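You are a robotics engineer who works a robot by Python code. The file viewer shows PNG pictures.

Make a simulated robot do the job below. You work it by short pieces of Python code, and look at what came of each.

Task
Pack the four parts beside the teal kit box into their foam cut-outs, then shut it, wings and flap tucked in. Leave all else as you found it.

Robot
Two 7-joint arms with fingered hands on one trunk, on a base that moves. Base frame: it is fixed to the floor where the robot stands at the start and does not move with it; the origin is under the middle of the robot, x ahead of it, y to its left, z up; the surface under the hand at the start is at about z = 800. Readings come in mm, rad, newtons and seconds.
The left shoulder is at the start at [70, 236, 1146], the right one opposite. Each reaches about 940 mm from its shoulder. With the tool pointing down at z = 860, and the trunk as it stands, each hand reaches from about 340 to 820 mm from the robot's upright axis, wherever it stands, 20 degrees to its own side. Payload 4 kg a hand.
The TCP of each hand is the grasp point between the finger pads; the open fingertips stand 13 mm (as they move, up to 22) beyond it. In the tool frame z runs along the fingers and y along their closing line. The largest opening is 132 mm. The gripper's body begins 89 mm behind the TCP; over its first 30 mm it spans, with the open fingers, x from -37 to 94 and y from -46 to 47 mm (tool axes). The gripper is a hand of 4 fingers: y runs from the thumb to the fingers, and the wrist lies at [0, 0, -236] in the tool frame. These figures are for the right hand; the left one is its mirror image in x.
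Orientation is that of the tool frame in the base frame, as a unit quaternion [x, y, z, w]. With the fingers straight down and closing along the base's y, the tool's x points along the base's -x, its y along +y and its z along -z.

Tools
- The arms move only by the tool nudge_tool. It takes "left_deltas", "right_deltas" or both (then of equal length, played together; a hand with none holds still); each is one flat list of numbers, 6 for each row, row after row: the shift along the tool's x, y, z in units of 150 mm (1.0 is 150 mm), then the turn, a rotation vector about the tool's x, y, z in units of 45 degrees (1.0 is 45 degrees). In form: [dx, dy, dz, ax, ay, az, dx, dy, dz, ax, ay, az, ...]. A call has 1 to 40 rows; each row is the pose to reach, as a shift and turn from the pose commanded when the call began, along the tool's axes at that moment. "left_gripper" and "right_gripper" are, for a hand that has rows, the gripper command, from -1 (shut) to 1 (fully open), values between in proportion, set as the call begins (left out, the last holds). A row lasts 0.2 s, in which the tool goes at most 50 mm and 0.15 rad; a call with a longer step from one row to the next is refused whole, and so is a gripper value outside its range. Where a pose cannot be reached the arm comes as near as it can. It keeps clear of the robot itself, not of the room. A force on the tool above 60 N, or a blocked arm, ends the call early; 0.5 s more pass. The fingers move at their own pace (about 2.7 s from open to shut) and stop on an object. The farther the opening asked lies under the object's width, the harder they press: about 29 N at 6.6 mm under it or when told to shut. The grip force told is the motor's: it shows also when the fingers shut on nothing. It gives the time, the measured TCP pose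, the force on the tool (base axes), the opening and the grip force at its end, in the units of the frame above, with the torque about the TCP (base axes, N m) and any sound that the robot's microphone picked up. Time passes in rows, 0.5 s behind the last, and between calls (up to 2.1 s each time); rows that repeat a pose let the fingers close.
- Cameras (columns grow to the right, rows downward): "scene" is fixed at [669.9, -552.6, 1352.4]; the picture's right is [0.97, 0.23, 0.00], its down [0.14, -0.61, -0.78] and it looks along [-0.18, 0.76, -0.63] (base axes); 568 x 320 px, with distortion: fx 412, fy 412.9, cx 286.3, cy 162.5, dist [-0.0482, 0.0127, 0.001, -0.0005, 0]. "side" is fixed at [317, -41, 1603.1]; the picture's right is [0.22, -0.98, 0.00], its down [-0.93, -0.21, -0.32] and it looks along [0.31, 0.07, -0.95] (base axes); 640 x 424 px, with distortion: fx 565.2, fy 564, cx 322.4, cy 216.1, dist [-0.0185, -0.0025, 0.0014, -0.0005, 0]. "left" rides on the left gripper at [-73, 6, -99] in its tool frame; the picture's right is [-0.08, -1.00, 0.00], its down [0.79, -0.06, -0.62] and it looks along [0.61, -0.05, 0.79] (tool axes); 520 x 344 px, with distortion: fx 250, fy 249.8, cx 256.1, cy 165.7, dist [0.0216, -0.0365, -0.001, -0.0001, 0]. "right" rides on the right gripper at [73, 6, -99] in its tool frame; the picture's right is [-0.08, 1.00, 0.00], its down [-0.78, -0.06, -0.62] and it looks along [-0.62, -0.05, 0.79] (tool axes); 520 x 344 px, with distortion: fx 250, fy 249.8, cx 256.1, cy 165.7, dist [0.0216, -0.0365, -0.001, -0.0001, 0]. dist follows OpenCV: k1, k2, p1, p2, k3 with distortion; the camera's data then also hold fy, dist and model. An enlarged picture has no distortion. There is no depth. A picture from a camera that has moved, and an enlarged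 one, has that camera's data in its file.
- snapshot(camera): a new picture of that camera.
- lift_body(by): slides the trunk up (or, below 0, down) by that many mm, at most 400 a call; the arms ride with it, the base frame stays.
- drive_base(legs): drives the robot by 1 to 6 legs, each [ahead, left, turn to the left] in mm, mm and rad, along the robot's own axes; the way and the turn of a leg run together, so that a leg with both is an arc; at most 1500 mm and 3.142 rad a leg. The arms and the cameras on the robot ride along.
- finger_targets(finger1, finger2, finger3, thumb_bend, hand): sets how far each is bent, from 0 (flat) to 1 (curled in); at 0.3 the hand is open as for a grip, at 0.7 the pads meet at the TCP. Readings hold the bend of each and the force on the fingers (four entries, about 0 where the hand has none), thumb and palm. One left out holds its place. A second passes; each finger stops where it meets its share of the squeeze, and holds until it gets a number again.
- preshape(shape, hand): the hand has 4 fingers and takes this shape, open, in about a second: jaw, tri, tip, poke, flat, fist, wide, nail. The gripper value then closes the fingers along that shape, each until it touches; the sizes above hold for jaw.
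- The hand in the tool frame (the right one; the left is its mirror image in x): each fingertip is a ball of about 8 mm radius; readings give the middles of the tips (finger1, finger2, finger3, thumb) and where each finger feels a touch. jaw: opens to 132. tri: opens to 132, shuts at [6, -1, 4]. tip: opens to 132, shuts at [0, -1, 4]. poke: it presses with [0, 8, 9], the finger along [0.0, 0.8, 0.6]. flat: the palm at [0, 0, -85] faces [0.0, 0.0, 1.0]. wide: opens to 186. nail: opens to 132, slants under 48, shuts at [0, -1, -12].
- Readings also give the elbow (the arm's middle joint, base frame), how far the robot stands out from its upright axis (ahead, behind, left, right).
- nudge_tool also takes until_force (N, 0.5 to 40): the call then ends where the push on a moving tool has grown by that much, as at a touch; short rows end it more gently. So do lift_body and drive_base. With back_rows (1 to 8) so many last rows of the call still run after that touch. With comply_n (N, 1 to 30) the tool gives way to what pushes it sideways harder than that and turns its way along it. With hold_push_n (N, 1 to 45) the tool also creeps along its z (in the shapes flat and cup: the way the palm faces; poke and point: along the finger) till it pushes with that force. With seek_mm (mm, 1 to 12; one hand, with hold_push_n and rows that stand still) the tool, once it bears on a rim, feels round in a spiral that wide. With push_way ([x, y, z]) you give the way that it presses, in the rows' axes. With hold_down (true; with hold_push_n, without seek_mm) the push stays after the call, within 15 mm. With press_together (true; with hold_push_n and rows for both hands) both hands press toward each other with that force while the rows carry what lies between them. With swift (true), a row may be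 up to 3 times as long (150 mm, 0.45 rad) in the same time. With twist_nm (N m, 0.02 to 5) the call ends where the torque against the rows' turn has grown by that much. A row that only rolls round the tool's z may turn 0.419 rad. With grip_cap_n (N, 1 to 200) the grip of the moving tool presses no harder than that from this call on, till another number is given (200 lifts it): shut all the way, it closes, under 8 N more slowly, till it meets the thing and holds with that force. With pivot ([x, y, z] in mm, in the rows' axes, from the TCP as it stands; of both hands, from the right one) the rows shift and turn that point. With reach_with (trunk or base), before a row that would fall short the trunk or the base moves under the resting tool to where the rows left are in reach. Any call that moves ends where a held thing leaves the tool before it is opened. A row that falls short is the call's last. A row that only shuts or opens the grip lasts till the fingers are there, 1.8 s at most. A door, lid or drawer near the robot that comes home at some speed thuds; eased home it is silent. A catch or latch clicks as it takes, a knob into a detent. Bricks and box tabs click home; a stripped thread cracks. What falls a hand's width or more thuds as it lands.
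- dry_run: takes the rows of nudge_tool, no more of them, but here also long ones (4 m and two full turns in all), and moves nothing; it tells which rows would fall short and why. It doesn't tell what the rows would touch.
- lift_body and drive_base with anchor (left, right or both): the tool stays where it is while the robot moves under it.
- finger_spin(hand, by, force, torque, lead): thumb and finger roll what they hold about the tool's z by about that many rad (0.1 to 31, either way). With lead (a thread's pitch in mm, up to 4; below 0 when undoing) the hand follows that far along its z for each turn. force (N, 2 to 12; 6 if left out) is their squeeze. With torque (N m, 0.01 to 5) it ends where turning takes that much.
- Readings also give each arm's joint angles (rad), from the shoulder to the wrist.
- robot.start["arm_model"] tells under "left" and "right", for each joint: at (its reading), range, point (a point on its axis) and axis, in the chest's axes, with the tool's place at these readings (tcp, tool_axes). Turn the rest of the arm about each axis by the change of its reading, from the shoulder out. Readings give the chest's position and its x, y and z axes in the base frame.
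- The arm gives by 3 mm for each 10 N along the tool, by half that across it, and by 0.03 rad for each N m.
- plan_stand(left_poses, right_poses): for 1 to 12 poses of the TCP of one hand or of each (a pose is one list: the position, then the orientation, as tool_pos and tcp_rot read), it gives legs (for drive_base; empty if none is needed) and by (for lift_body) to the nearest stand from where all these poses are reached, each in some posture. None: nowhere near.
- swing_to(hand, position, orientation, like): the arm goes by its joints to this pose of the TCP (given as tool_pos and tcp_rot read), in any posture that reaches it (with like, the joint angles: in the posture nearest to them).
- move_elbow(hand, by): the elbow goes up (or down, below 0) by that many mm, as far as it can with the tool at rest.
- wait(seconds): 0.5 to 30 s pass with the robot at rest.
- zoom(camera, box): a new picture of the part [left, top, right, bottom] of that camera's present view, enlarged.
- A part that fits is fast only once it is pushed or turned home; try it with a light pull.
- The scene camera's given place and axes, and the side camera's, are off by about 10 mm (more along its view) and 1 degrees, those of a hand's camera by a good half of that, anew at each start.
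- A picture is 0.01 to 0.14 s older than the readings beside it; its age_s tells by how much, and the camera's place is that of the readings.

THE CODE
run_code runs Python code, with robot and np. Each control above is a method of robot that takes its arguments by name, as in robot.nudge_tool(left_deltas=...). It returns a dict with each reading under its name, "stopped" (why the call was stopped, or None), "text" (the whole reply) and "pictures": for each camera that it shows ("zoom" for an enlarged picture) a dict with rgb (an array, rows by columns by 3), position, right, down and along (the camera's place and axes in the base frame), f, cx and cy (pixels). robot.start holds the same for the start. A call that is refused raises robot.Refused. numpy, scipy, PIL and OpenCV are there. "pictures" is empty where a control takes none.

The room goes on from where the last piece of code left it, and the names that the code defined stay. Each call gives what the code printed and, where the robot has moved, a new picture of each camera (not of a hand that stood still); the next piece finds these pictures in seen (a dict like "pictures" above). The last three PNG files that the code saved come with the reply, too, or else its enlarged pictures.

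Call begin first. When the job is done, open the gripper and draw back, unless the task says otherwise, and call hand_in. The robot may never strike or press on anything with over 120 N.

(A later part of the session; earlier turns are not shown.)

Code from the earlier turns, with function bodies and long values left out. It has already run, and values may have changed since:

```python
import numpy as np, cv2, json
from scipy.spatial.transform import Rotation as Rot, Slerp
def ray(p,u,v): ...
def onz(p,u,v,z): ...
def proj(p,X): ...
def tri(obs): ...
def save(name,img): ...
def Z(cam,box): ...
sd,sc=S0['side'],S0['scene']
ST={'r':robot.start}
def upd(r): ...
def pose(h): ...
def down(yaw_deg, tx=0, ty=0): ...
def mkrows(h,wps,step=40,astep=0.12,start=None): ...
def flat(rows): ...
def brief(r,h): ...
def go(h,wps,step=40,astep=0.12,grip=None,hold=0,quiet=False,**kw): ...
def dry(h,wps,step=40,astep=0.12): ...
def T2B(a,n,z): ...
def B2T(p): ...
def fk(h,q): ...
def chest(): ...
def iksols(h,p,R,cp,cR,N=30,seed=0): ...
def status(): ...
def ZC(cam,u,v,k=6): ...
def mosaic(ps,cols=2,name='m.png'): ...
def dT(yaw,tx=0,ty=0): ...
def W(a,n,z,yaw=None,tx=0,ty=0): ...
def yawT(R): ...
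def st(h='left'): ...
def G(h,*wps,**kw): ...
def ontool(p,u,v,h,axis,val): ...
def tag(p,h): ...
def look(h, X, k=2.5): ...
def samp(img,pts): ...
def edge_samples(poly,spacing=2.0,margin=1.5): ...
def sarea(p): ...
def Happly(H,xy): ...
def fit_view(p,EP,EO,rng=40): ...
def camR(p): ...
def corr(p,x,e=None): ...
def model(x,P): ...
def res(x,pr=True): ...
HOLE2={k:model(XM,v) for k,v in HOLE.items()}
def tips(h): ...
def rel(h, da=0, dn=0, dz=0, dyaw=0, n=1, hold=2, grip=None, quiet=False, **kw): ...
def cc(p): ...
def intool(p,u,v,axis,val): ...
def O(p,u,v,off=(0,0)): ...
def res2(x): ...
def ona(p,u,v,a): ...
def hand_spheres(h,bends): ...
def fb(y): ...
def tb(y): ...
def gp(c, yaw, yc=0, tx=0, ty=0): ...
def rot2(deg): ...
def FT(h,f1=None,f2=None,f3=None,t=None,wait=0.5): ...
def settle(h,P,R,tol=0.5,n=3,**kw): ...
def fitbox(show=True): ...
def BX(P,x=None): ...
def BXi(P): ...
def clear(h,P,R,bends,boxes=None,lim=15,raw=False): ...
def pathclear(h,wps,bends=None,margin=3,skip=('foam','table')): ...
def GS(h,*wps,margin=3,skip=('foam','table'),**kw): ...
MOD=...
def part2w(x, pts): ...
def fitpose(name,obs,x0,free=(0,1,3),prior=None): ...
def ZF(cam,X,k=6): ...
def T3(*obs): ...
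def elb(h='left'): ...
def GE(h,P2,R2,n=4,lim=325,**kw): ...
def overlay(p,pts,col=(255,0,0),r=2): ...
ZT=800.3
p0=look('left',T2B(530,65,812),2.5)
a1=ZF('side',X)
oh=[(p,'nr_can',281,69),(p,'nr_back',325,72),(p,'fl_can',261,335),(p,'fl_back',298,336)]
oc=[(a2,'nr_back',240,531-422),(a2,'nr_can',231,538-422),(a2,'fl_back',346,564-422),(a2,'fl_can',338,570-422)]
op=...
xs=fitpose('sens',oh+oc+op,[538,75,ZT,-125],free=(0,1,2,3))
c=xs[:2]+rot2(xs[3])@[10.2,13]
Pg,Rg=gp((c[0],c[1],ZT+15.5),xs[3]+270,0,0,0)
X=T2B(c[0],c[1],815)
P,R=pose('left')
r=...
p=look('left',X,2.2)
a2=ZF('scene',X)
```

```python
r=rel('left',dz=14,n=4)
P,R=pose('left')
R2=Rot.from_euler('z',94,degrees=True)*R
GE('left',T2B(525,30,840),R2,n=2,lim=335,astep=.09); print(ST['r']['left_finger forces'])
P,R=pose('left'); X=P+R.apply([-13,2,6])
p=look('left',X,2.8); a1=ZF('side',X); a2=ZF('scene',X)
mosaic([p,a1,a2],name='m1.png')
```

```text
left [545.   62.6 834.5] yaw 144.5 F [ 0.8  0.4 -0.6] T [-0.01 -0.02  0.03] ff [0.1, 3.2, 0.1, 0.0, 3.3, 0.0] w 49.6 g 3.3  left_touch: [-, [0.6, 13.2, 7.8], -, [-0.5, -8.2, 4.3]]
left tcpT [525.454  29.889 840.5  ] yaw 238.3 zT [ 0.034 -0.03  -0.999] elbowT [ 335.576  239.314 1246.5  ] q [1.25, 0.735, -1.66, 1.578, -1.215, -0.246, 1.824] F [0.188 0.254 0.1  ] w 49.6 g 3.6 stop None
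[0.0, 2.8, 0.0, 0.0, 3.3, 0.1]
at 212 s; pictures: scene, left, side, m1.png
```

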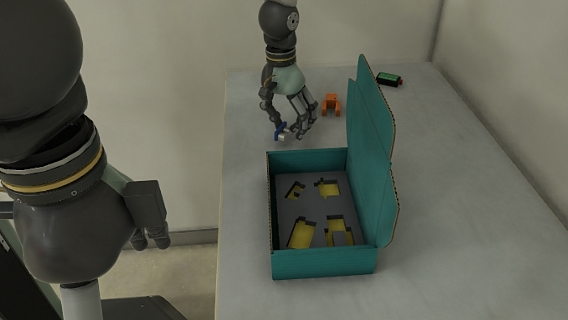

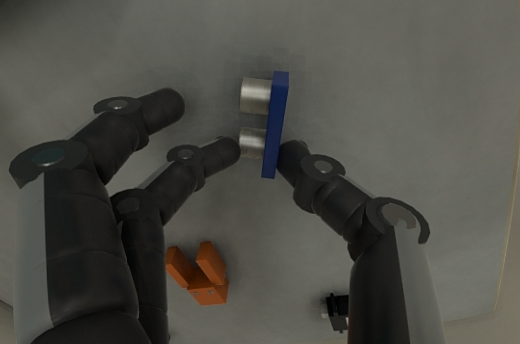

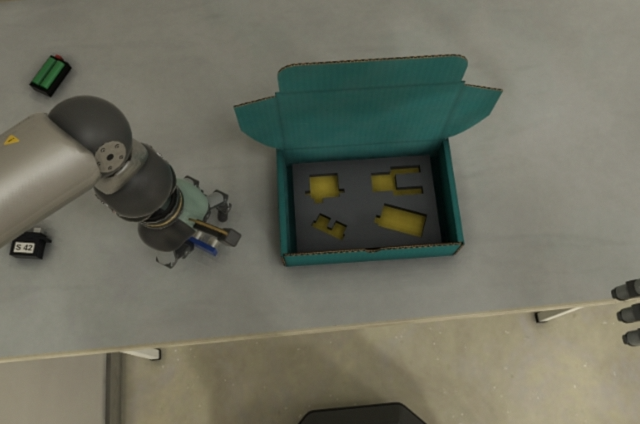

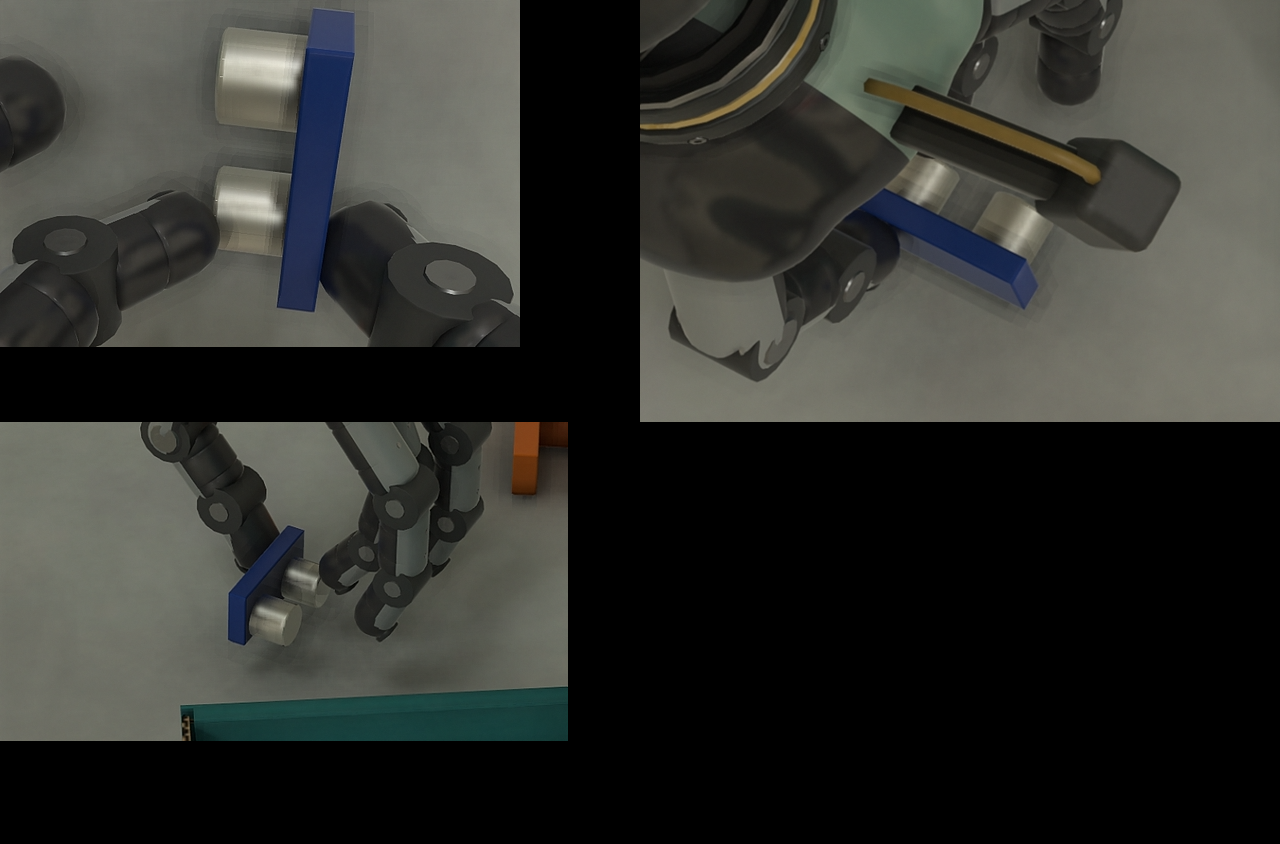

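```python
oh=[(p,'nr_can',306,51),(p,'nr_back',354,54),(p,'fl_can',277,308),(p,'fl_back',314,311),(p,'nr_can_b',313,9),(p,'nr_back_b',354,11)]
os_=[(a1,'nr_back',1011-640,283),(a1,'nr_can',1025-640,258),(a1,'nr_back_b',1025-640,309),(a1,'nr_can_b',1038-640,284)]
oc=[(a2,'nr_back',229,592-422),(a2,'nr_can',245,596-422),(a2,'fl_back',289,526-422),(a2,'fl_can',305,530-422),(a2,'nr_back_b',228,640-422),(a2,'nr_can_b',244,645-422)]
fitpose('sens',os_+oc,[515,20,820,-31],free=range(6))
xs=fitpose('sens',oh+os_+oc,[515,20,820,-31],free=range(6))
RT=Rot.from_euler('z',18,degrees=True)
def x2T(x): 
    x=np.r_[x,np.zeros(6-len(x))]; return T2B(*x[:3]), RT*Rot.from_euler('ZXY',x[3:6],degrees=True)
def inhand(x,h='left'):
    P,R=pose(h); o,Ro=x2T(x); return R.inv().apply(o-P), R.inv()*Ro
def tool_for(x,ih):
    o,Ro=x2T(x); R=Ro*ih[1].inv(); return o-R.apply(ih[0]),R
IH=inhand(xs); print(IH[0])
def holeframe(k):
    H=B2T(BX(HOLE2[k]))[:,:2]
    def ang(pairs):
        v=sum(rot2(r)@(H[j]-H[i]) for i,j,r in pairs); return np.degrees(np.arctan2(v[1],v[0]))
    if k=='sens':
        a=ang([(8,9,-90),(5,0,-90)]); Q=H@rot2(a); o=np.array([(Q[[8,9],0].mean()+Q[[0,1,4,5],0].mean())/2-10.25,Q[[0,5,1,4,8,9,7,10],1].mean()])
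    if k=='servo':
        a=ang([(1,0,90),(4,13,90),(3,14,90),(6,11,90)]); Q=H@rot2(a); o=np.array([(Q[[0,1],0].mean()+Q[[6,7,10,11],0].mean())/2,Q[[0,1,6,11,2,15],1].mean()])
    if k=='fork':
        a=ang([(2,3,0),(9,8,0),(5,4,0),(6,7,0),(0,1,0),(11,10,0)]); Q=H@rot2(a); o=np.array([(Q[[0,11],0].mean()+Q[[5,6],0].mean())/2,Q[:,1].mean()])
    if k=='bat':
        a=ang([(1,0,0),(2,3,0)]); Q=H@rot2(a); o=Q[:4].mean(0)
    return rot2(a)@o,a,Q-o
for k in HOLE2: o,a,Q=holeframe(k); print(k,o,round(a,2),Q.round(1).tolist())
o,a,Q=holeframe('sens'); ZF_=822.8
for dz in (5,-3,-6):
    Pt,Rt=tool_for([o[0],o[1],ZF_+dz,a],IH); print(dz,B2T(Pt),B2T(Rt.apply([0,0,1])),clear('left',Pt,Rt,ST['r']['left_bend']))
```

```text
pose [511.79  25.64 819.49 -32.09  -0.07   2.53] res [0.36 0.11 0.19 0.38 0.18 0.3  0.19 0.21 0.23 0.04]
pose [510.6   25.11 819.7  -31.58  -0.32   2.71] res [1.75 2.33 0.74 1.39 1.54 2.21 0.64 0.89 0.9  1.37 0.93 1.1  1.1  1.41 0.77 0.97]
[-11.727 -11.045  20.414]
servo [ 592.166 -161.129] 178.76 [[-19.4, -21.1], [-19.4, 21.6], [7.0, 21.2], [7.0, 29.7], [13.4, 29.5], [13.4, 21.3], [19.2, 21.4], [19.4, -3.6], [27.3, -3.7], [27.5, -16.5], [19.6, -16.5], [19.4, -21.7], [13.6, -21.6], [13.3, -29.5], [6.9, -29.5], [6.9, -21.5]]
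sens [ 518.992 -157.949] -31.09 [[22.1, 22.0], [22.0, 3.9], [8.1, 3.8], [8.3, -3.5], [22.1, -3.8], [22.0, -22.4], [7.6, -22.5], [7.8, -25.3], [-1.5, -25.4], [-1.6, 25.5], [8.1, 25.6], [8.5, 22.3]]
fork [ 589.902 -250.941] -91.47 [[-18.2, 15.6], [11.6, 15.5], [12.2, 23.4], [57.0, 23.4], [56.9, 11.1], [18.6, 10.9], [18.1, -11.0], [56.8, -10.9], [56.7, -23.3], [11.9, -23.5], [12.0, -15.7], [-18.5, -15.5]]
bat [ 526.694 -270.523] 68.58 [[32.4, -18.5], [-32.5, -18.5], [-32.6, 18.5], [32.7, 18.5], [32.7, 15.3], [39.9, 15.3], [39.7, 2.8], [33.0, 2.6]]
5 [ 532.887 -152.622  849.126] [ 0.078 -0.049 -0.996] [('front/th', 8.1), ('foam/f2tip', 14.6), ('foam/thtip', 11.0)]
-3 [ 532.887 -152.622  841.126] [ 0.078 -0.049 -0.996] [('front/th', 3.1), ('foam/f1tip', 9.0), ('foam/f2tip', 6.6), ('foam/f3tip', 8.9), ('foam/thtip', 3.0)]
-6 [ 532.887 -152.622  838.126] [ 0.078 -0.049 -0.996] [('front/th', 1.1), ('foam/f1tip', 6.0), ('foam/f2tip', 3.6), ('foam/f3tip', 5.9), ('foam/thtip', 0.0)]
at 212 s; pictures: none, as the robot has not moved
```

```python
Pt,Rt=tool_for([o[0],o[1],ZF_+8,a,0,1.5],IH)
P,R=pose('left'); up=np.array([0,0,1.])
wp=[(P+up*(905-P[2]),Rt),(Pt+up*(905-Pt[2]),Rt)]
GS('left',*wp,step=14)
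GS('left',(Pt,Rt),step=6,until_force=3); settle('left',Pt,Rt,step=3,n=2)
print(ST['r']['left_finger forces'])
X=T2B(524,-160,828)
p=look('left',X,2.4); a1=ZF('side',X); a2=ZF('scene',X)
mosaic([p,a1,a2],name='m1.png')
```

```text
left tcpT [524.885  29.758 904.   ] yaw 239.1 zT [ 0.057 -0.032 -0.998] elbowT [ 332.434  257.474 1283.2  ] q [1.388, 0.782, -1.672, 1.717, -1.299, -0.188, 1.946] F [ 0.568  0.131 -0.1  ] w 48.9 g 0.0 stop stopped in row 7 (left hand): the held thing left the tool; the commanded pose is now the measured one
    stopped in row 7 (left hand): the held thing left the tool; the commanded pose is now the measured one
Traceback (most recent call last):
  File "code47", line 6, in <module>
    GS('left',(Pt,Rt),step=6,until_force=3); settle('left',Pt,Rt,step=3,n=2)
    ~~^^^^^^^^^^^^^^^^^^^^^^^^^^^^^^^^^^^^^
  File "code25", line 38, in GS
    if w: raise RuntimeError('not clear: %s'%w)
          ^^^^^^^^^^^^^^^^^^^^^^^^^^^^^^^^^^^^^
RuntimeError: not clear: {'left/f1tip': 0.7, 'left/f2tip': -9.2, 'left/f3tip': -8.3, 'left/thtip': -13.5, 'left/th': -1.6}
at 213 s; pictures: scene, left, side
```

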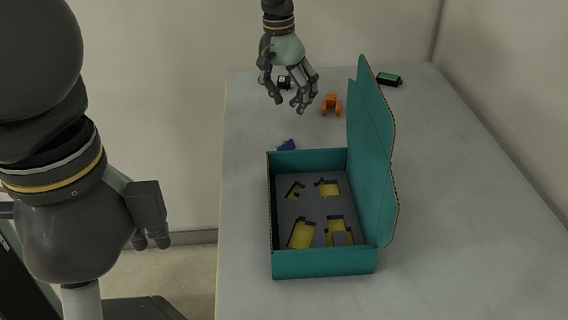

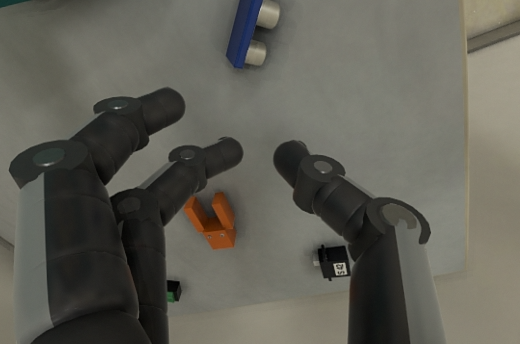

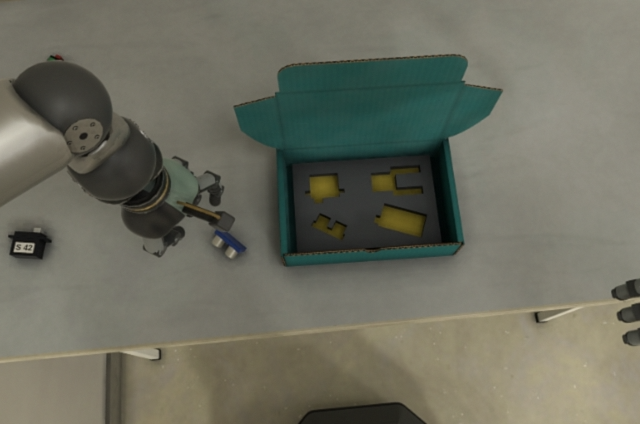

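```python
r=upd(robot.preshape(shape='jaw',hand='left'))
GE('left',*gp((500,0,905),150),n=2,lim=335)
r=GS('left',gp((505,-15,895),60),grip=-0.3,hold=4)
X=onz(cc(dict(sd,cam='side')),229,243,812); print(B2T(X))
p=look('left',X,4); a1=ZF('side',X); a2=ZF('scene',X)
mosaic([p,a1,a2],name='m1.png')
```

```text
left tcpT [500.505   0.353 909.8  ] yaw 150.4 zT [-0.007  0.003 -1.   ] elbowT [ 356.583  229.86  1308.5  ] q [1.518, 0.691, -1.841, 1.775, -1.283, -0.098, 0.562] F [ 0.735 -0.975  0.5  ] w 131.1 g 0.1 stop None
left tcpT [503.602 -16.005 899.3  ] yaw 60.1 zT [ 0.004 -0.    -1.   ] elbowT [ 368.66   209.428 1336.6  ] q [1.602, 0.607, -2.025, 1.754, -1.133, -0.056, -0.962] F [-0.887  0.183  0.8  ] w 47.2 g 0.1 stop None
[519.196 -14.079 812.   ]
at 222 s; pictures: scene, left, side, m1.png
```

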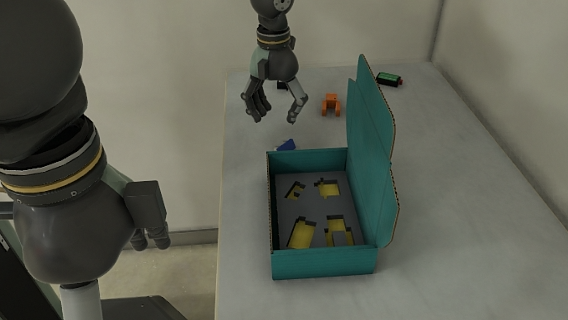

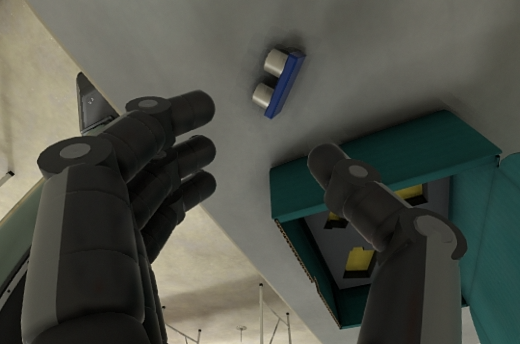

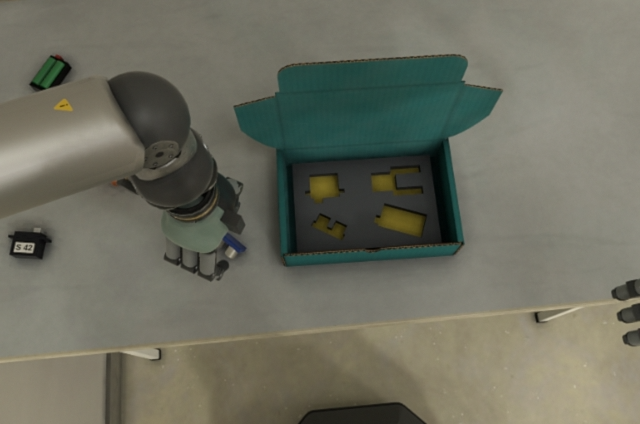

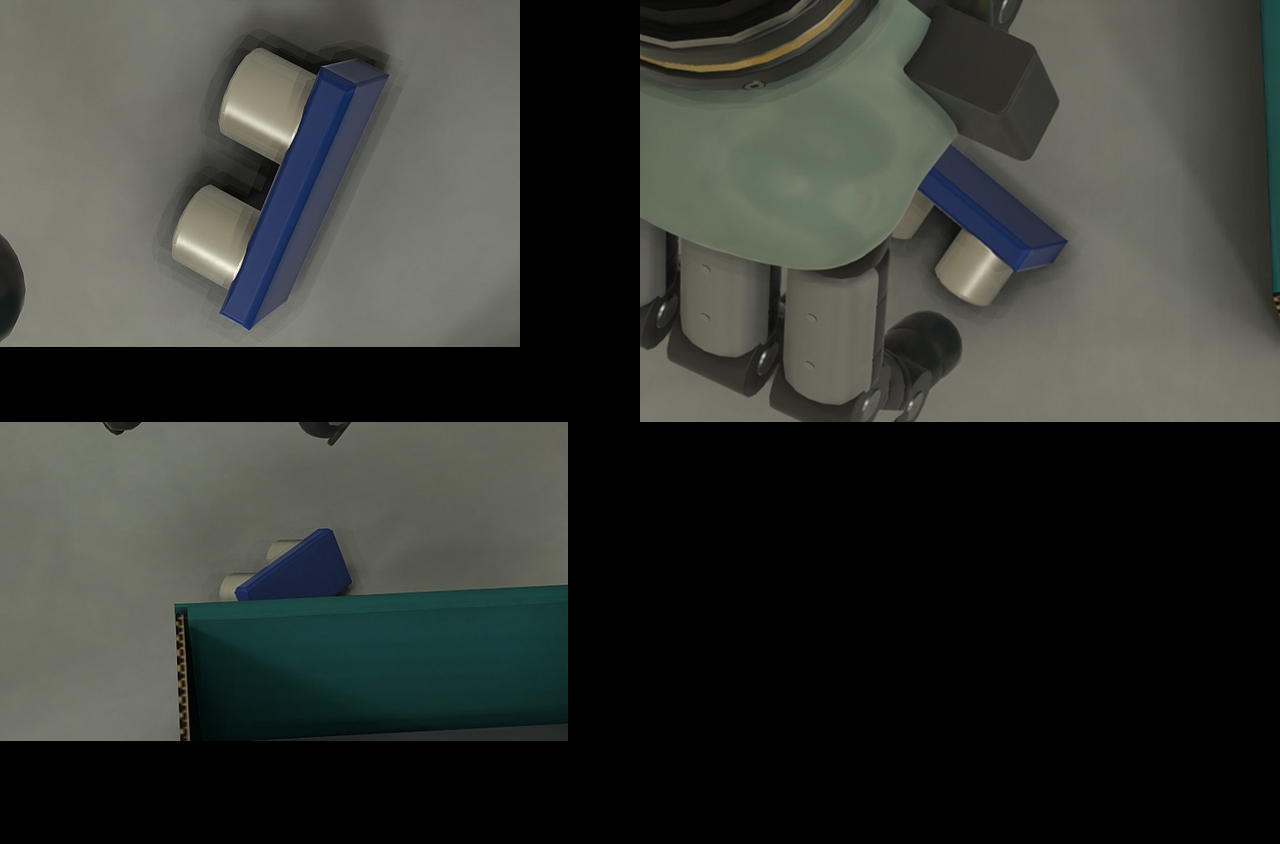

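```python
for k in MOD['sens']:
    v=MOD['sens'][k]; MOD['sens'][k]=(v[0],v[1],22.4 if v[2]>1 else 0)
oh=[(p,'fl_can_b',320,67),(p,'fl_back_b',357,83),(p,'nr_can_b',219,314),(p,'nr_back_b',250,330),(p,'fl_back',389,75),(p,'nr_back',289,298),(p,'fl_can',357,57)]
os_=[(a1,'nr_can_b',1014-640,272),(a1,'nr_back_b',1023-640,249),(a1,'nr_back',1068-640,241),(a1,'nr_can',1056-640,262)]
oc=[(a2,'fl_can_b',318,530-422),(a2,'fl_back_b',331,531-422),(a2,'fl_back',351,581-422),(a2,'nr_can_b',236,591-422),(a2,'nr_back_b',249,589-422)]
x0=[520,-14,822,135,180,-25]
fitpose('sens',oh,x0,free=range(6)); fitpose('sens',os_+oc,x0,free=range(6))
xs=fitpose('sens',oh+os_+oc,x0,free=range(6))
print(B2T(part2w(xs,[(6.4,-24,22.4),(6.4,24,22.4),(20.5,13,15.8),(20.5,-13,15.8),(3.2,-24,8),(3.2,24,8)])))
o_,Ro=x2T(xs); print(B2T(Ro.as_matrix().T))
```

```text
pose [523.08 -15.15 825.94 135.09 179.83 -25.57] res [0.2  0.38 0.38 0.18 0.41 0.34 0.27]
pose [521.96 -13.92 822.47 135.77 181.19 -26.78] res [0.66 1.   0.63 0.98 0.17 0.59 1.02 0.67 0.98]
pose [522.39 -15.34 823.7  134.5  180.39 -26.15] res [0.37 1.04 0.71 1.23 0.73 1.14 0.52 1.22 1.98 0.74 0.86 1.08 1.03 1.21 0.65 0.87]
[[508.049 -35.214 800.942]
 [542.285  -1.572 800.612]
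 [523.528   1.819 800.398]
 [504.984 -16.404 800.577]
 [505.685 -32.667 815.279]
 [539.921   0.975 814.948]]
[[-0.631  0.638 -0.441]
 [ 0.713  0.701 -0.007]
 [ 0.304 -0.319 -0.898]]
at 222 s; pictures: none, as the robot has not moved
```

```python
cpt=B2T(part2w(xs,[(3.2,0,7.5)]))[0]; print(cpt)
Pg,Rg=gp(cpt,-45.5,0,0,10)
Pd,Rd=gp((495,60,ZT+18),0,0,0,-50)
for P_,R_ in ((Pg,Rg),(Pd,Rd)): print(clear('left',P_,R_,[0,.5,0,.5]))
dry('left',[(Pg+[0,0,60],Rg),(Pg,Rg),(Pg+[0,0,20],Rg),(Pd+[0,0,20],Rd),(Pd,Rd)])
P3,R3=gp((495,60,ZT+17.3),0,0,0,40)
dry('left',[(Pd+[0,0,50],Rd),(P3+[0,0,50],R3),(P3,R3)])
```

```text
[522.65  -15.687 815.562]
[('table/f2tip', 6.3), ('table/thtip', 5.3)]
[('table/f2tip', 9.2), ('table/f3', 15.0), ('table/f3tip', 3.1), ('table/thtip', 7.8)]
left hand would fall short: row 30, 31 (row 30: joint 3, 7 at its end (1 is at the shoulder); short by 7.0 mm and 0.087 rad; another posture of the arm reaches the last pose; with reach_with the robot looks for a place from which the rows are in reach)
left fingertips at the last pose, as now bent (base frame): [[458.0, 246.0, 836.0], [443.0, 241.0, 818.0], [429.0, 236.0, 800.0], [462.0, 180.0, 819.0]]
left hand would fall short: row 12, 26, 27, 28 (row 12: joint 3, 7 at its end (1 is at the shoulder); short by 4.0 mm and 0.052 rad; another posture of the arm reaches the last pose; with reach_with the robot looks for a place from which the rows are in reach)
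left fingertips at the last pose, as now bent (base frame): [[460.0, 246.0, 802.0], [443.0, 241.0, 817.0], [426.0, 235.0, 832.0], [464.0, 180.0, 819.0]]
at 222 s; pictures: scene, side
```

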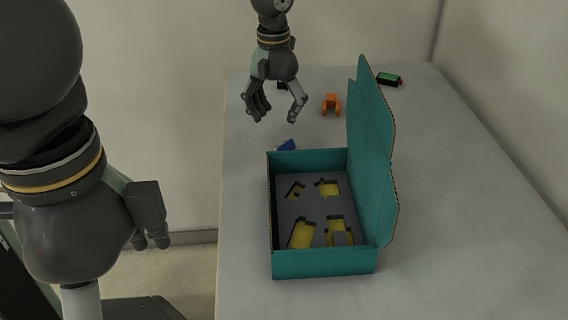

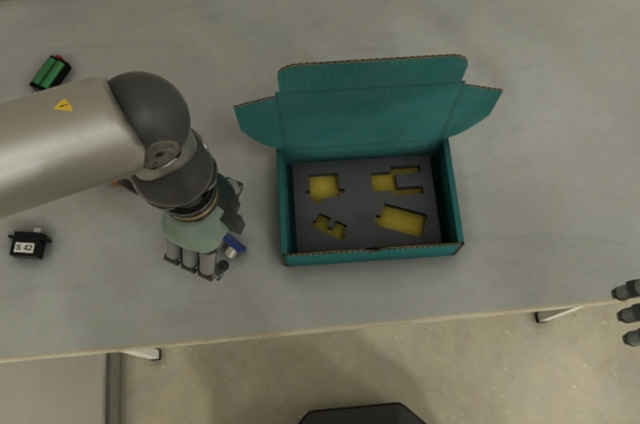

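```python
Pd,Rd=gp((505,50,ZT+18),55,0,0,-48)
print(clear('left',Pd,Rd,[0,.5,0,.5]))
dry('left',[(Pg+[0,0,60],Rg),(Pg,Rg),(Pg+[0,0,20],Rg),(Pd+[0,0,20],Rd),(Pd,Rd)],astep=.14)
GE('left',Pg+[0,0,80],Rg,n=2,lim=335)
r=upd(robot.preshape(shape='tip',hand='left'))
r=rel('left',grip=0.0,hold=8,grip_cap_n=12)
GE('left',Pg+[0,0,25],Rg,n=1,lim=335,step=12); settle('left',Pg+[0,0,25],Rg)
X=T2B(*cpt)
p=look('left',X,3)
ends=part2w(xs,[MOD['sens'][k] for k in MOD['sens']])
save('m1.png',overlay(p,ends))
```

```text
[('table/f2tip', 9.2), ('table/f3tip', 4.1), ('table/thtip', 7.8)]
every row is in reach
left fingertips at the last pose, as now bent (base frame): [[440.0, 229.0, 835.0], [436.0, 214.0, 818.0], [431.0, 200.0, 801.0], [496.0, 194.0, 819.0]]
left tcpT [524.128 -16.26  899.8  ] yaw -45.5 zT [-0.126  0.122 -0.985] elbowT [ 404.528  125.328 1368.9  ] q [1.724, 0.344, -2.267, 1.531, -1.096, 0.234, -2.775] F [0.88  0.766 0.5  ] w 47.2 g 0.1 stop None
left [524.1 -16.4 899.6] yaw -45.5 F [-0.6 -0.5 -0.5] T [-0.01  0.    0.03] ff [0.1, 0.0, 0.1, 0.0, 0.0, 0.1] w 66.4 g 0.2 
left tcpT [523.213 -16.489 845.8  ] yaw -45.4 zT [-0.119  0.125 -0.985] elbowT [ 409.433  116.479 1334.8  ] q [1.614, 0.305, -2.299, 1.436, -1.028, 0.187, -2.794] F [ 0.131 -0.568 -0.1  ] w 66.4 g 0.0 stop None
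err [ 0.6  -2.64  0.91] [ 0.09 -0.09 -0.39]
at 234 s; pictures: scene, left, side, m1.png
```

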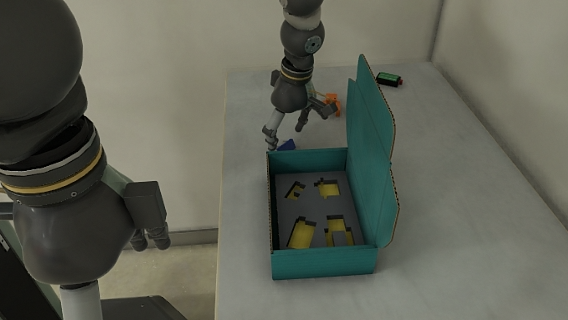

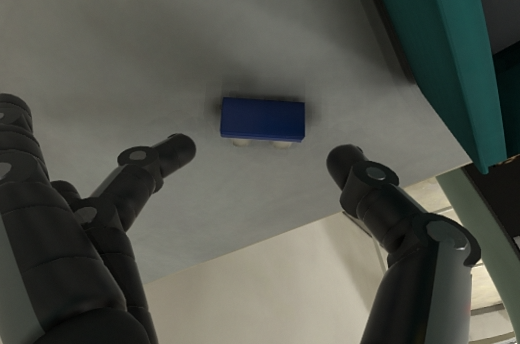

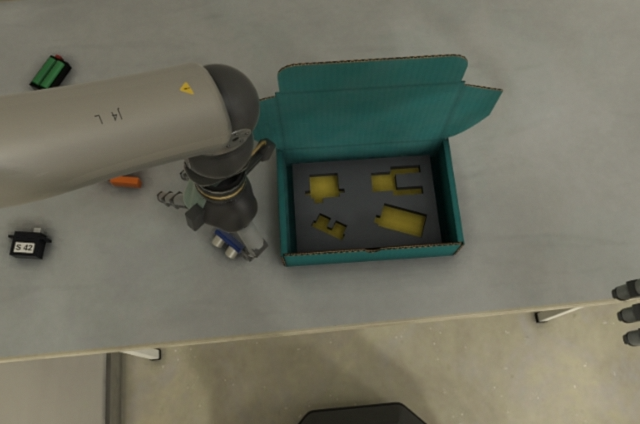

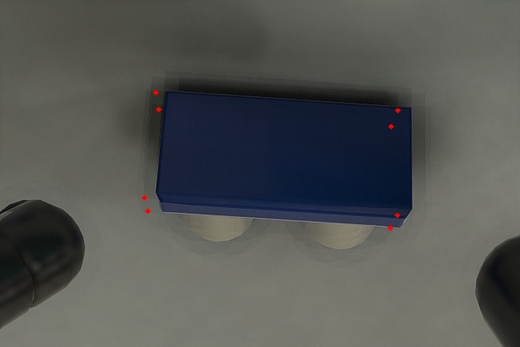

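```python
oh=[(p,'fl_back',166,91),(p,'nr_back',411,108),(p,'fl_back_b',156,194),(p,'nr_back_b',411,213),(p,'fl_can_b',161,211),(p,'nr_can_b',402,227)]
xs2=fitpose('sens',oh,xs,free=(0,1,3))
cpt=B2T(part2w(xs2,[(3.2,0,7.5)]))[0]; print(cpt)
Pg,Rg=gp(cpt,xs2[3]-180,0.7*-1,0,10)
r=GS('left',(Pg,Rg),step=5,hold=2); print(B2T(Pg),tips('left'))
p=look('left',X,2.2); a1=ZF('side',X); a2=ZF('scene',X)
mosaic([overlay(p,part2w(xs2,list(MOD['sens'].values()))),a1,a2],name='m1.png')
```

```text
pose [521.05 -17.42 823.7  134.6  180.39 -26.15] res [0.3  0.19 0.42 0.16 0.37 0.25]
[521.317 -17.772 815.562]
left tcpT [521.085 -15.271 819.2  ] yaw -45.4 zT [-0.126  0.118 -0.985] elbowT [ 409.89   110.442 1312.2  ] q [1.562, 0.29, -2.313, 1.382, -0.995, 0.18, -2.812] F [ 0.813  1.208 -1.1  ] w 66.4 g 0.1 stop None
[522.364 -17.837 819.994] [[611.199  38.704 825.575]
 [549.746  14.286 813.781]
 [578.083  70.754 832.638]
 [490.337 -45.513 815.566]]
at 236 s; pictures: scene, left, side, m1.png
```

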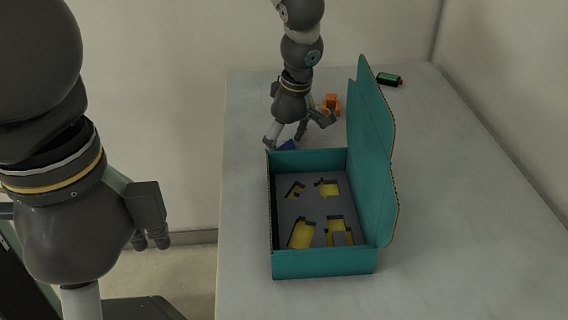

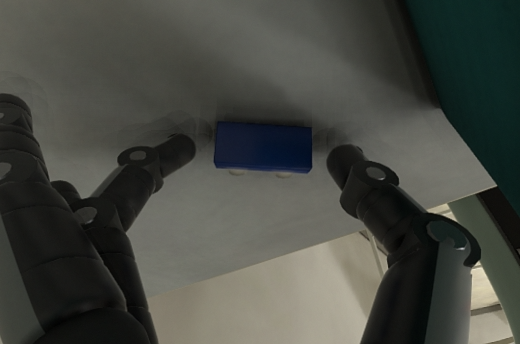

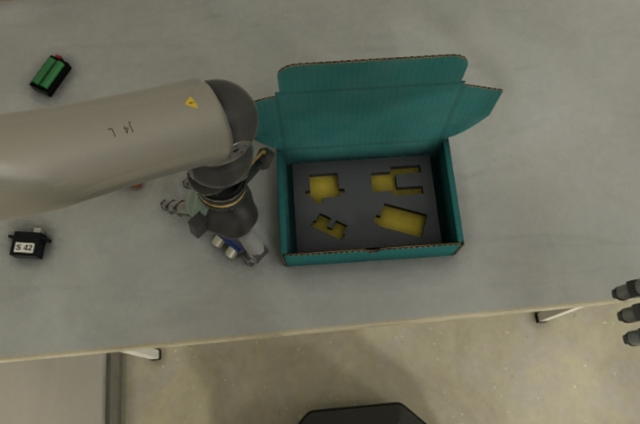

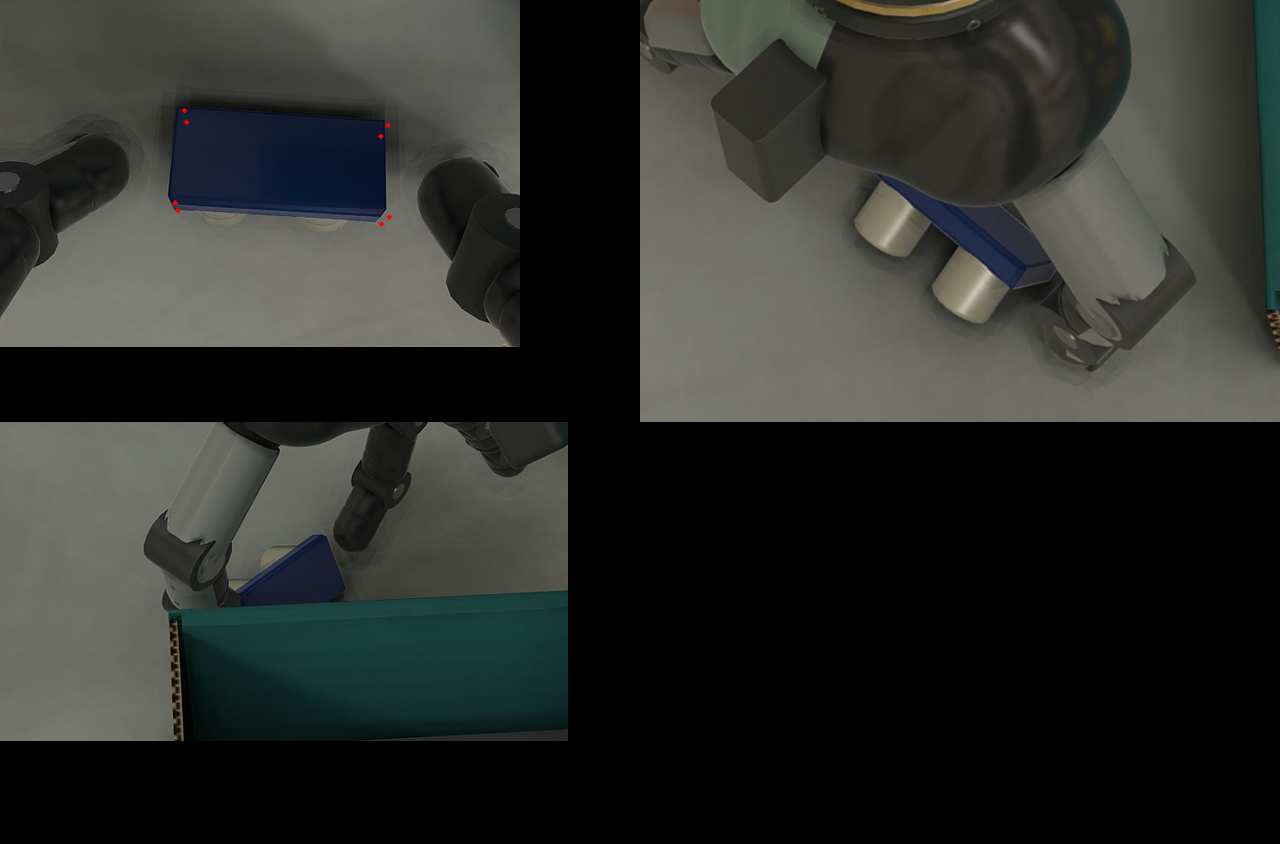

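```python
def inpart(x,Pw):
    o,Ro=x2T(x); return Ro.inv().apply(np.atleast_2d(Pw)-o)
def tipsW(h='left'):
    P,R=pose(h); return P+R.apply(ST['r'][h+'_fingertips'])
oh=[(p,'fl_back',177,106),(p,'nr_back',385,120),(p,'fl_back_b',169,198),(p,'nr_back_b',386,210),(p,'fl_can_b',173,209),(p,'nr_can_b',377,222)]
xa=fitpose('sens',oh,xs,free=(0,1,3)); xb=fitpose('sens',oh,xs,free=(0,1,2,3))
for x_ in (xs,xa,xb): print(inpart(x_,tipsW()[[1,3]]))
print(proj(cc(a2),tipsW()[1])+[0,422])
```

```text
pose [522.67 -17.45 823.7  135.17 180.39 -26.15] res [0.38 0.31 0.28 0.52 0.42 0.63]
pose [523.01 -17.73 824.18 135.14 180.39 -26.15] res [0.25 0.19 0.32 0.55 0.43 0.6 ]
[[  6.005  40.346   7.797]
 [  4.566 -43.952   7.162]]
[[  7.1    41.661   7.25 ]
 [  6.54  -42.642   6.183]]
[[  7.711  41.625   7.48 ]
 [  7.124 -42.679   6.427]]
[[351.087 533.994]]
at 236 s; pictures: none, as the robot has not moved
```

```python
r=rel('left',da=1.9,dn=-1.9,dz=1.2,hold=1)
r=rel('left',grip=-0.42,hold=12); print(r['left_bend'])
p=look('left',X,2.2); a1=ZF('side',X); a2=ZF('scene',X)
mosaic([p,a1,a2],name='m1.png')
```

```text
left [523.1 -19.2 819.7] yaw -45.3 F [-0.1  0.4 -0.1] T [0.01 0.01 0.  ] ff [0.0, 0.0, 0.1, 0.0, 0.0, 0.1] w 66.4 g 0.1 
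left [523.2 -19.  819.9] yaw -45.4 F [0.5 1.  0.3] T [-0.01 -0.02  0.01] ff [0.0, 10.5, 0.0, 0.0, 10.5, 0.0] w 43.9 g 12.1  left_touch: [-, [-0.7, 23.5, 5.5], -, [0.5, -24.7, 2.4]]
[0.26, 0.58, 0.22, 0.56]
at 240 s; pictures: scene, left, side, m1.png
```

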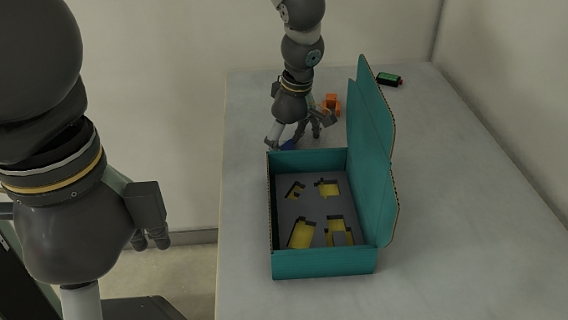

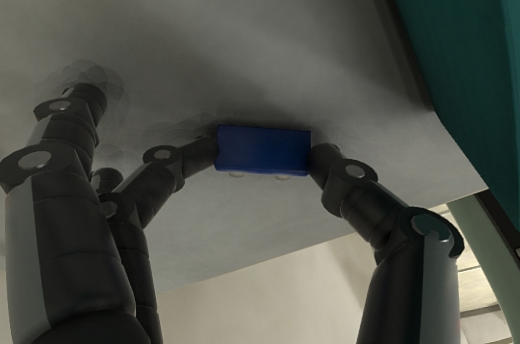

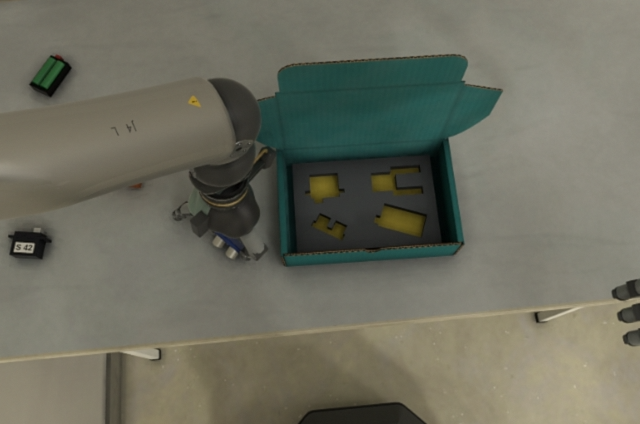

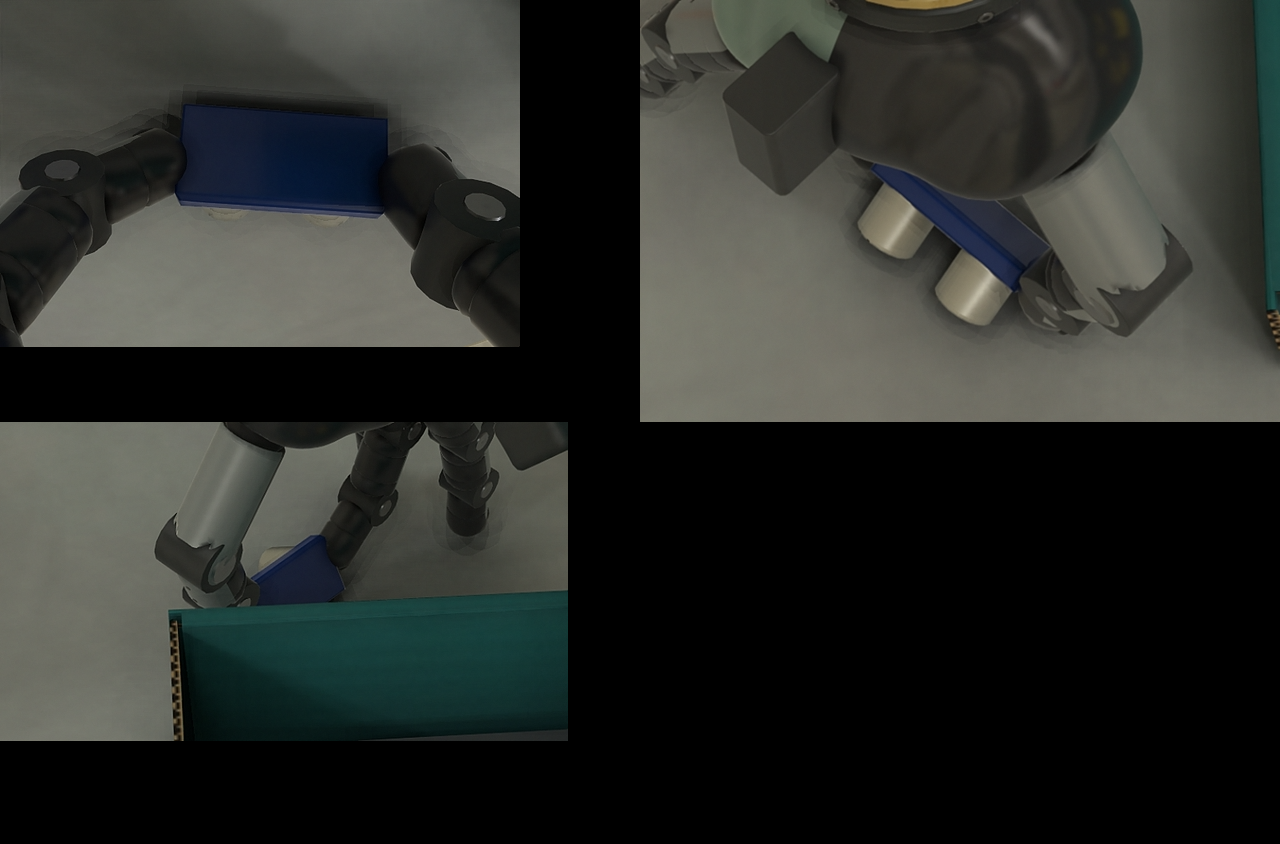

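```python
r=rel('left',dz=15,n=5); print(r['left_bend'])
r=FT('left',f1=0,f3=0,wait=3)
r=upd(robot.wait(seconds=2)); print(r['left_bend'],r['left_finger forces'])
```

```text
left [521.8 -19.4 835.6] yaw -45.4 F [0.2 0.5 0.5] T [0.01 0.01 0.02] ff [0.0, 10.5, 0.1, 0.1, 10.5, 0.0] w 43.9 g 12.1  left_touch: [-, [-0.2, 22.6, 5.0], -, [-0.2, -25.6, 3.4]]
[0.26, 0.58, 0.22, 0.56]
bend [0.05, 0.58, 0.03, 0.56] tips [[-23.0, 98.8, -9.3], [-0.2, 29.1, 4.9], [22.4, 99.9, -10.6], [-0.1, -32.1, 3.8]] ff [0.0, 10.5, 0.0, 0.1, 10.6, 0.0] touch [None, [0.2, 22.7, 4.7], None, [0.1, -25.6, 2.8]] F [-0.4  0.3  0.5]
[0.05, 0.58, 0.03, 0.56] [0.0, 10.6, 0.1, 0.1, 10.5, 0.0]
at 248 s; pictures: scene, left, side
```

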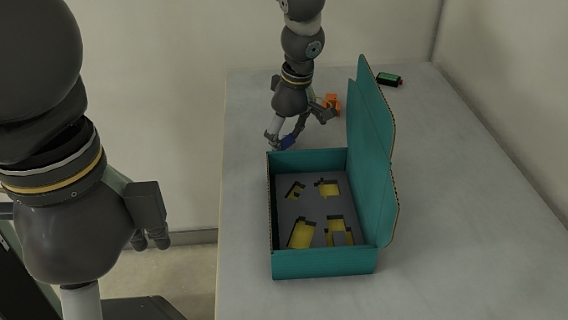

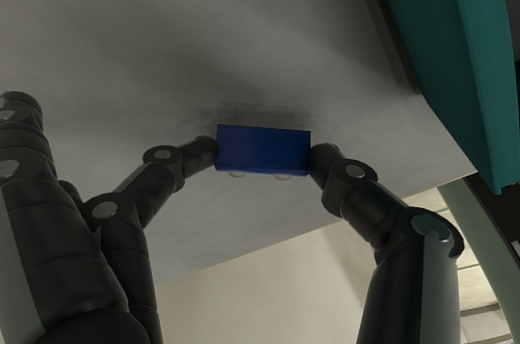

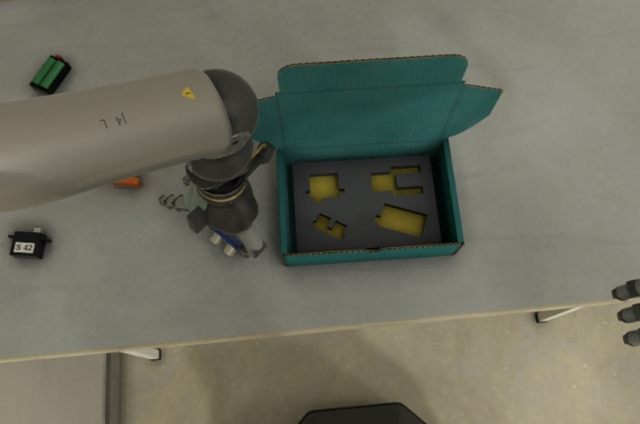

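```python
GE('left',*gp((505,35,838),10,0,0,-10),n=1,lim=335,astep=.08,step=10)
Pd,Rd=gp((505,50,ZT+18),55,0,0,-47)
GE('left',Pd+[0,0,12],Rd,n=2,lim=335,astep=.08,step=10); print(tips('left'),ST['r']['left_finger forces'])
r=rel('left',dz=-16,n=10,hold=0,until_force=2); print(tips('left'))
X=T2B(505,50,812)
p=look('left',X,2.2); a2=ZF('scene',X)
mosaic([p,a2],name='m1.png')
```

```text
left tcpT [504.483  34.6   842.5  ] yaw 10.0 zT [ 0.166  0.032 -0.986] elbowT [ 345.843  240.815 1305.8  ] q [1.497, 0.723, -2.101, 1.796, -0.951, -0.34, -1.943] F [ 0.823 -0.057  0.2  ] w 118.4 g 10.4 stop None
left tcpT [504.425  46.395 834.8  ] yaw 55.0 zT [ 0.421  0.598 -0.683] elbowT [ 411.023   32.056 1269.8  ] q [1.435, 0.063, -2.436, 1.614, -1.471, -0.581, -0.339] F [-0.471 -0.478 -0.2  ] w 118.1 g 10.2 stop None
[[428.55  110.393 857.694]
 [482.728  66.127 831.524]
 [409.4    84.813 825.397]
 [532.357  30.309 832.365]] [0.0, 10.5, 0.0, 0.1, 10.4, 0.0]
left [502.   46.1 822.6] yaw 55.0 F [0.5 0.2 0.7] T [-0.01  0.03  0.02] ff [0.0, 10.5, 0.0, 0.0, 10.5, 0.0] w 118.1 g 10.4 stopped in row 9 (left hand): the force on the tool changed by as much as was asked; the commanded pose now lies on the row's line, as far along as the tool got left_touch: [-, [-0.1, 23.6, 5.6], -, [0.5, -25.4, 2.7]]
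[[426.228 110.077 845.879]
 [480.301  65.846 819.435]
 [406.936  84.498 813.667]
 [529.952  30.053 820.025]]
at 257 s; pictures: scene, left, side, m1.png
```

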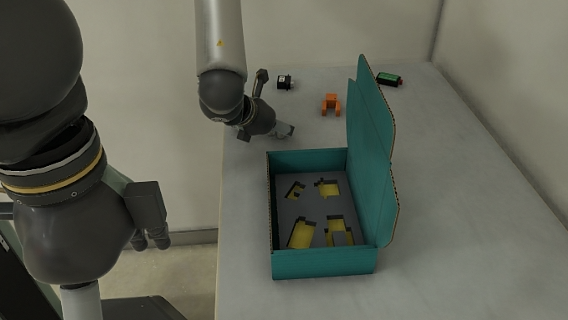

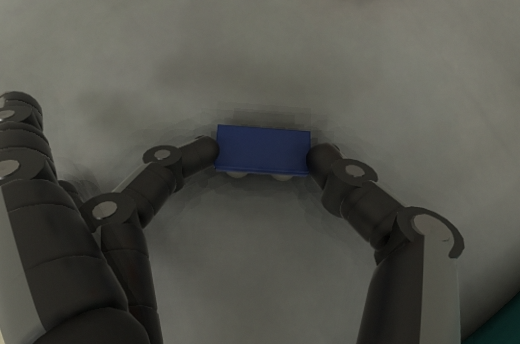

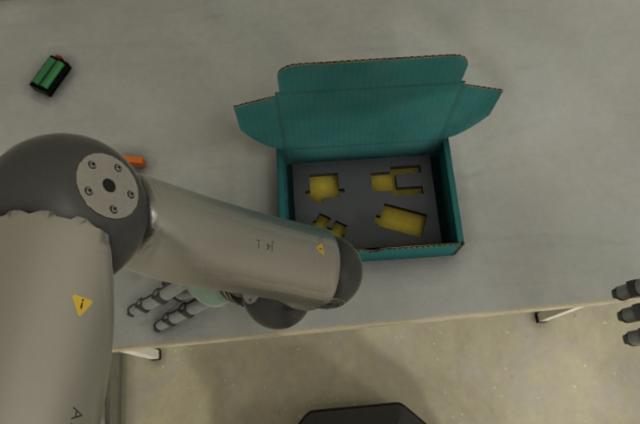

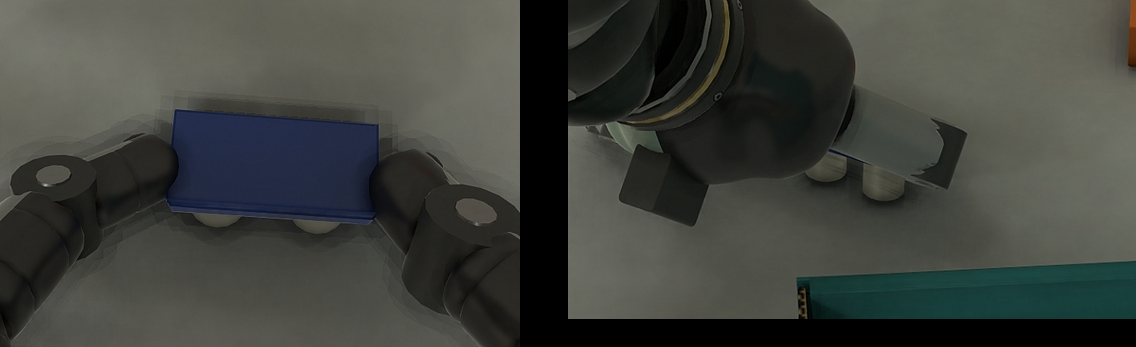

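```python
r=rel('left',dz=-1.3,hold=1)
r=rel('left',grip=0.02,hold=10)
p0=look('left',X,2.2)
r=rel('left',dz=35,n=5,hold=0)
GE('left',*gp((505,50,860),55,0,0,0),n=2,lim=335)
p=look('left',X,3); a1=ZF('side',X); a2=ZF('scene',X)
mosaic([p,a1,a2,p0],name='m1.png')
```

```text
left [503.1  45.8 821.3] yaw 54.9 F [-0.5 -1.   3.5] T [ 0.    0.01 -0.01] ff [0.0, 11.0, 0.1, 0.1, 10.6, 0.1] w 118.0 g 10.5  left_touch: [-, [-0.4, 23.3, 5.3], -, [-0.1, -25.2, 3.4]]
left [503.1  46.1 820. ] yaw 55.0 F [0.2 0.5 0.2] T [0.01 0.01 0.  ] ff [0.0, 0.0, 0.0, 0.1, 0.0, 0.0] w 66.2 g 0.1 
left [505.   46.9 857.2] yaw 55.0 F [ 0.7  0.7 -0.6] T [-0.01  0.03  0.01] ff [0.0, 0.1, 0.0, 0.1, 0.0, 0.1] w 66.2 g 0.0 
left tcpT [504.27   50.125 865.9  ] yaw 54.9 zT [ 0.006  0.002 -1.   ] elbowT [ 354.395  238.983 1331.4  ] q [1.618, 0.707, -2.157, 1.724, -1.012, -0.056, -1.185] F [0.471 0.478 0.9  ] w 66.2 g 0.1 stop None
at 265 s; pictures: scene, left, side, m1.png
```

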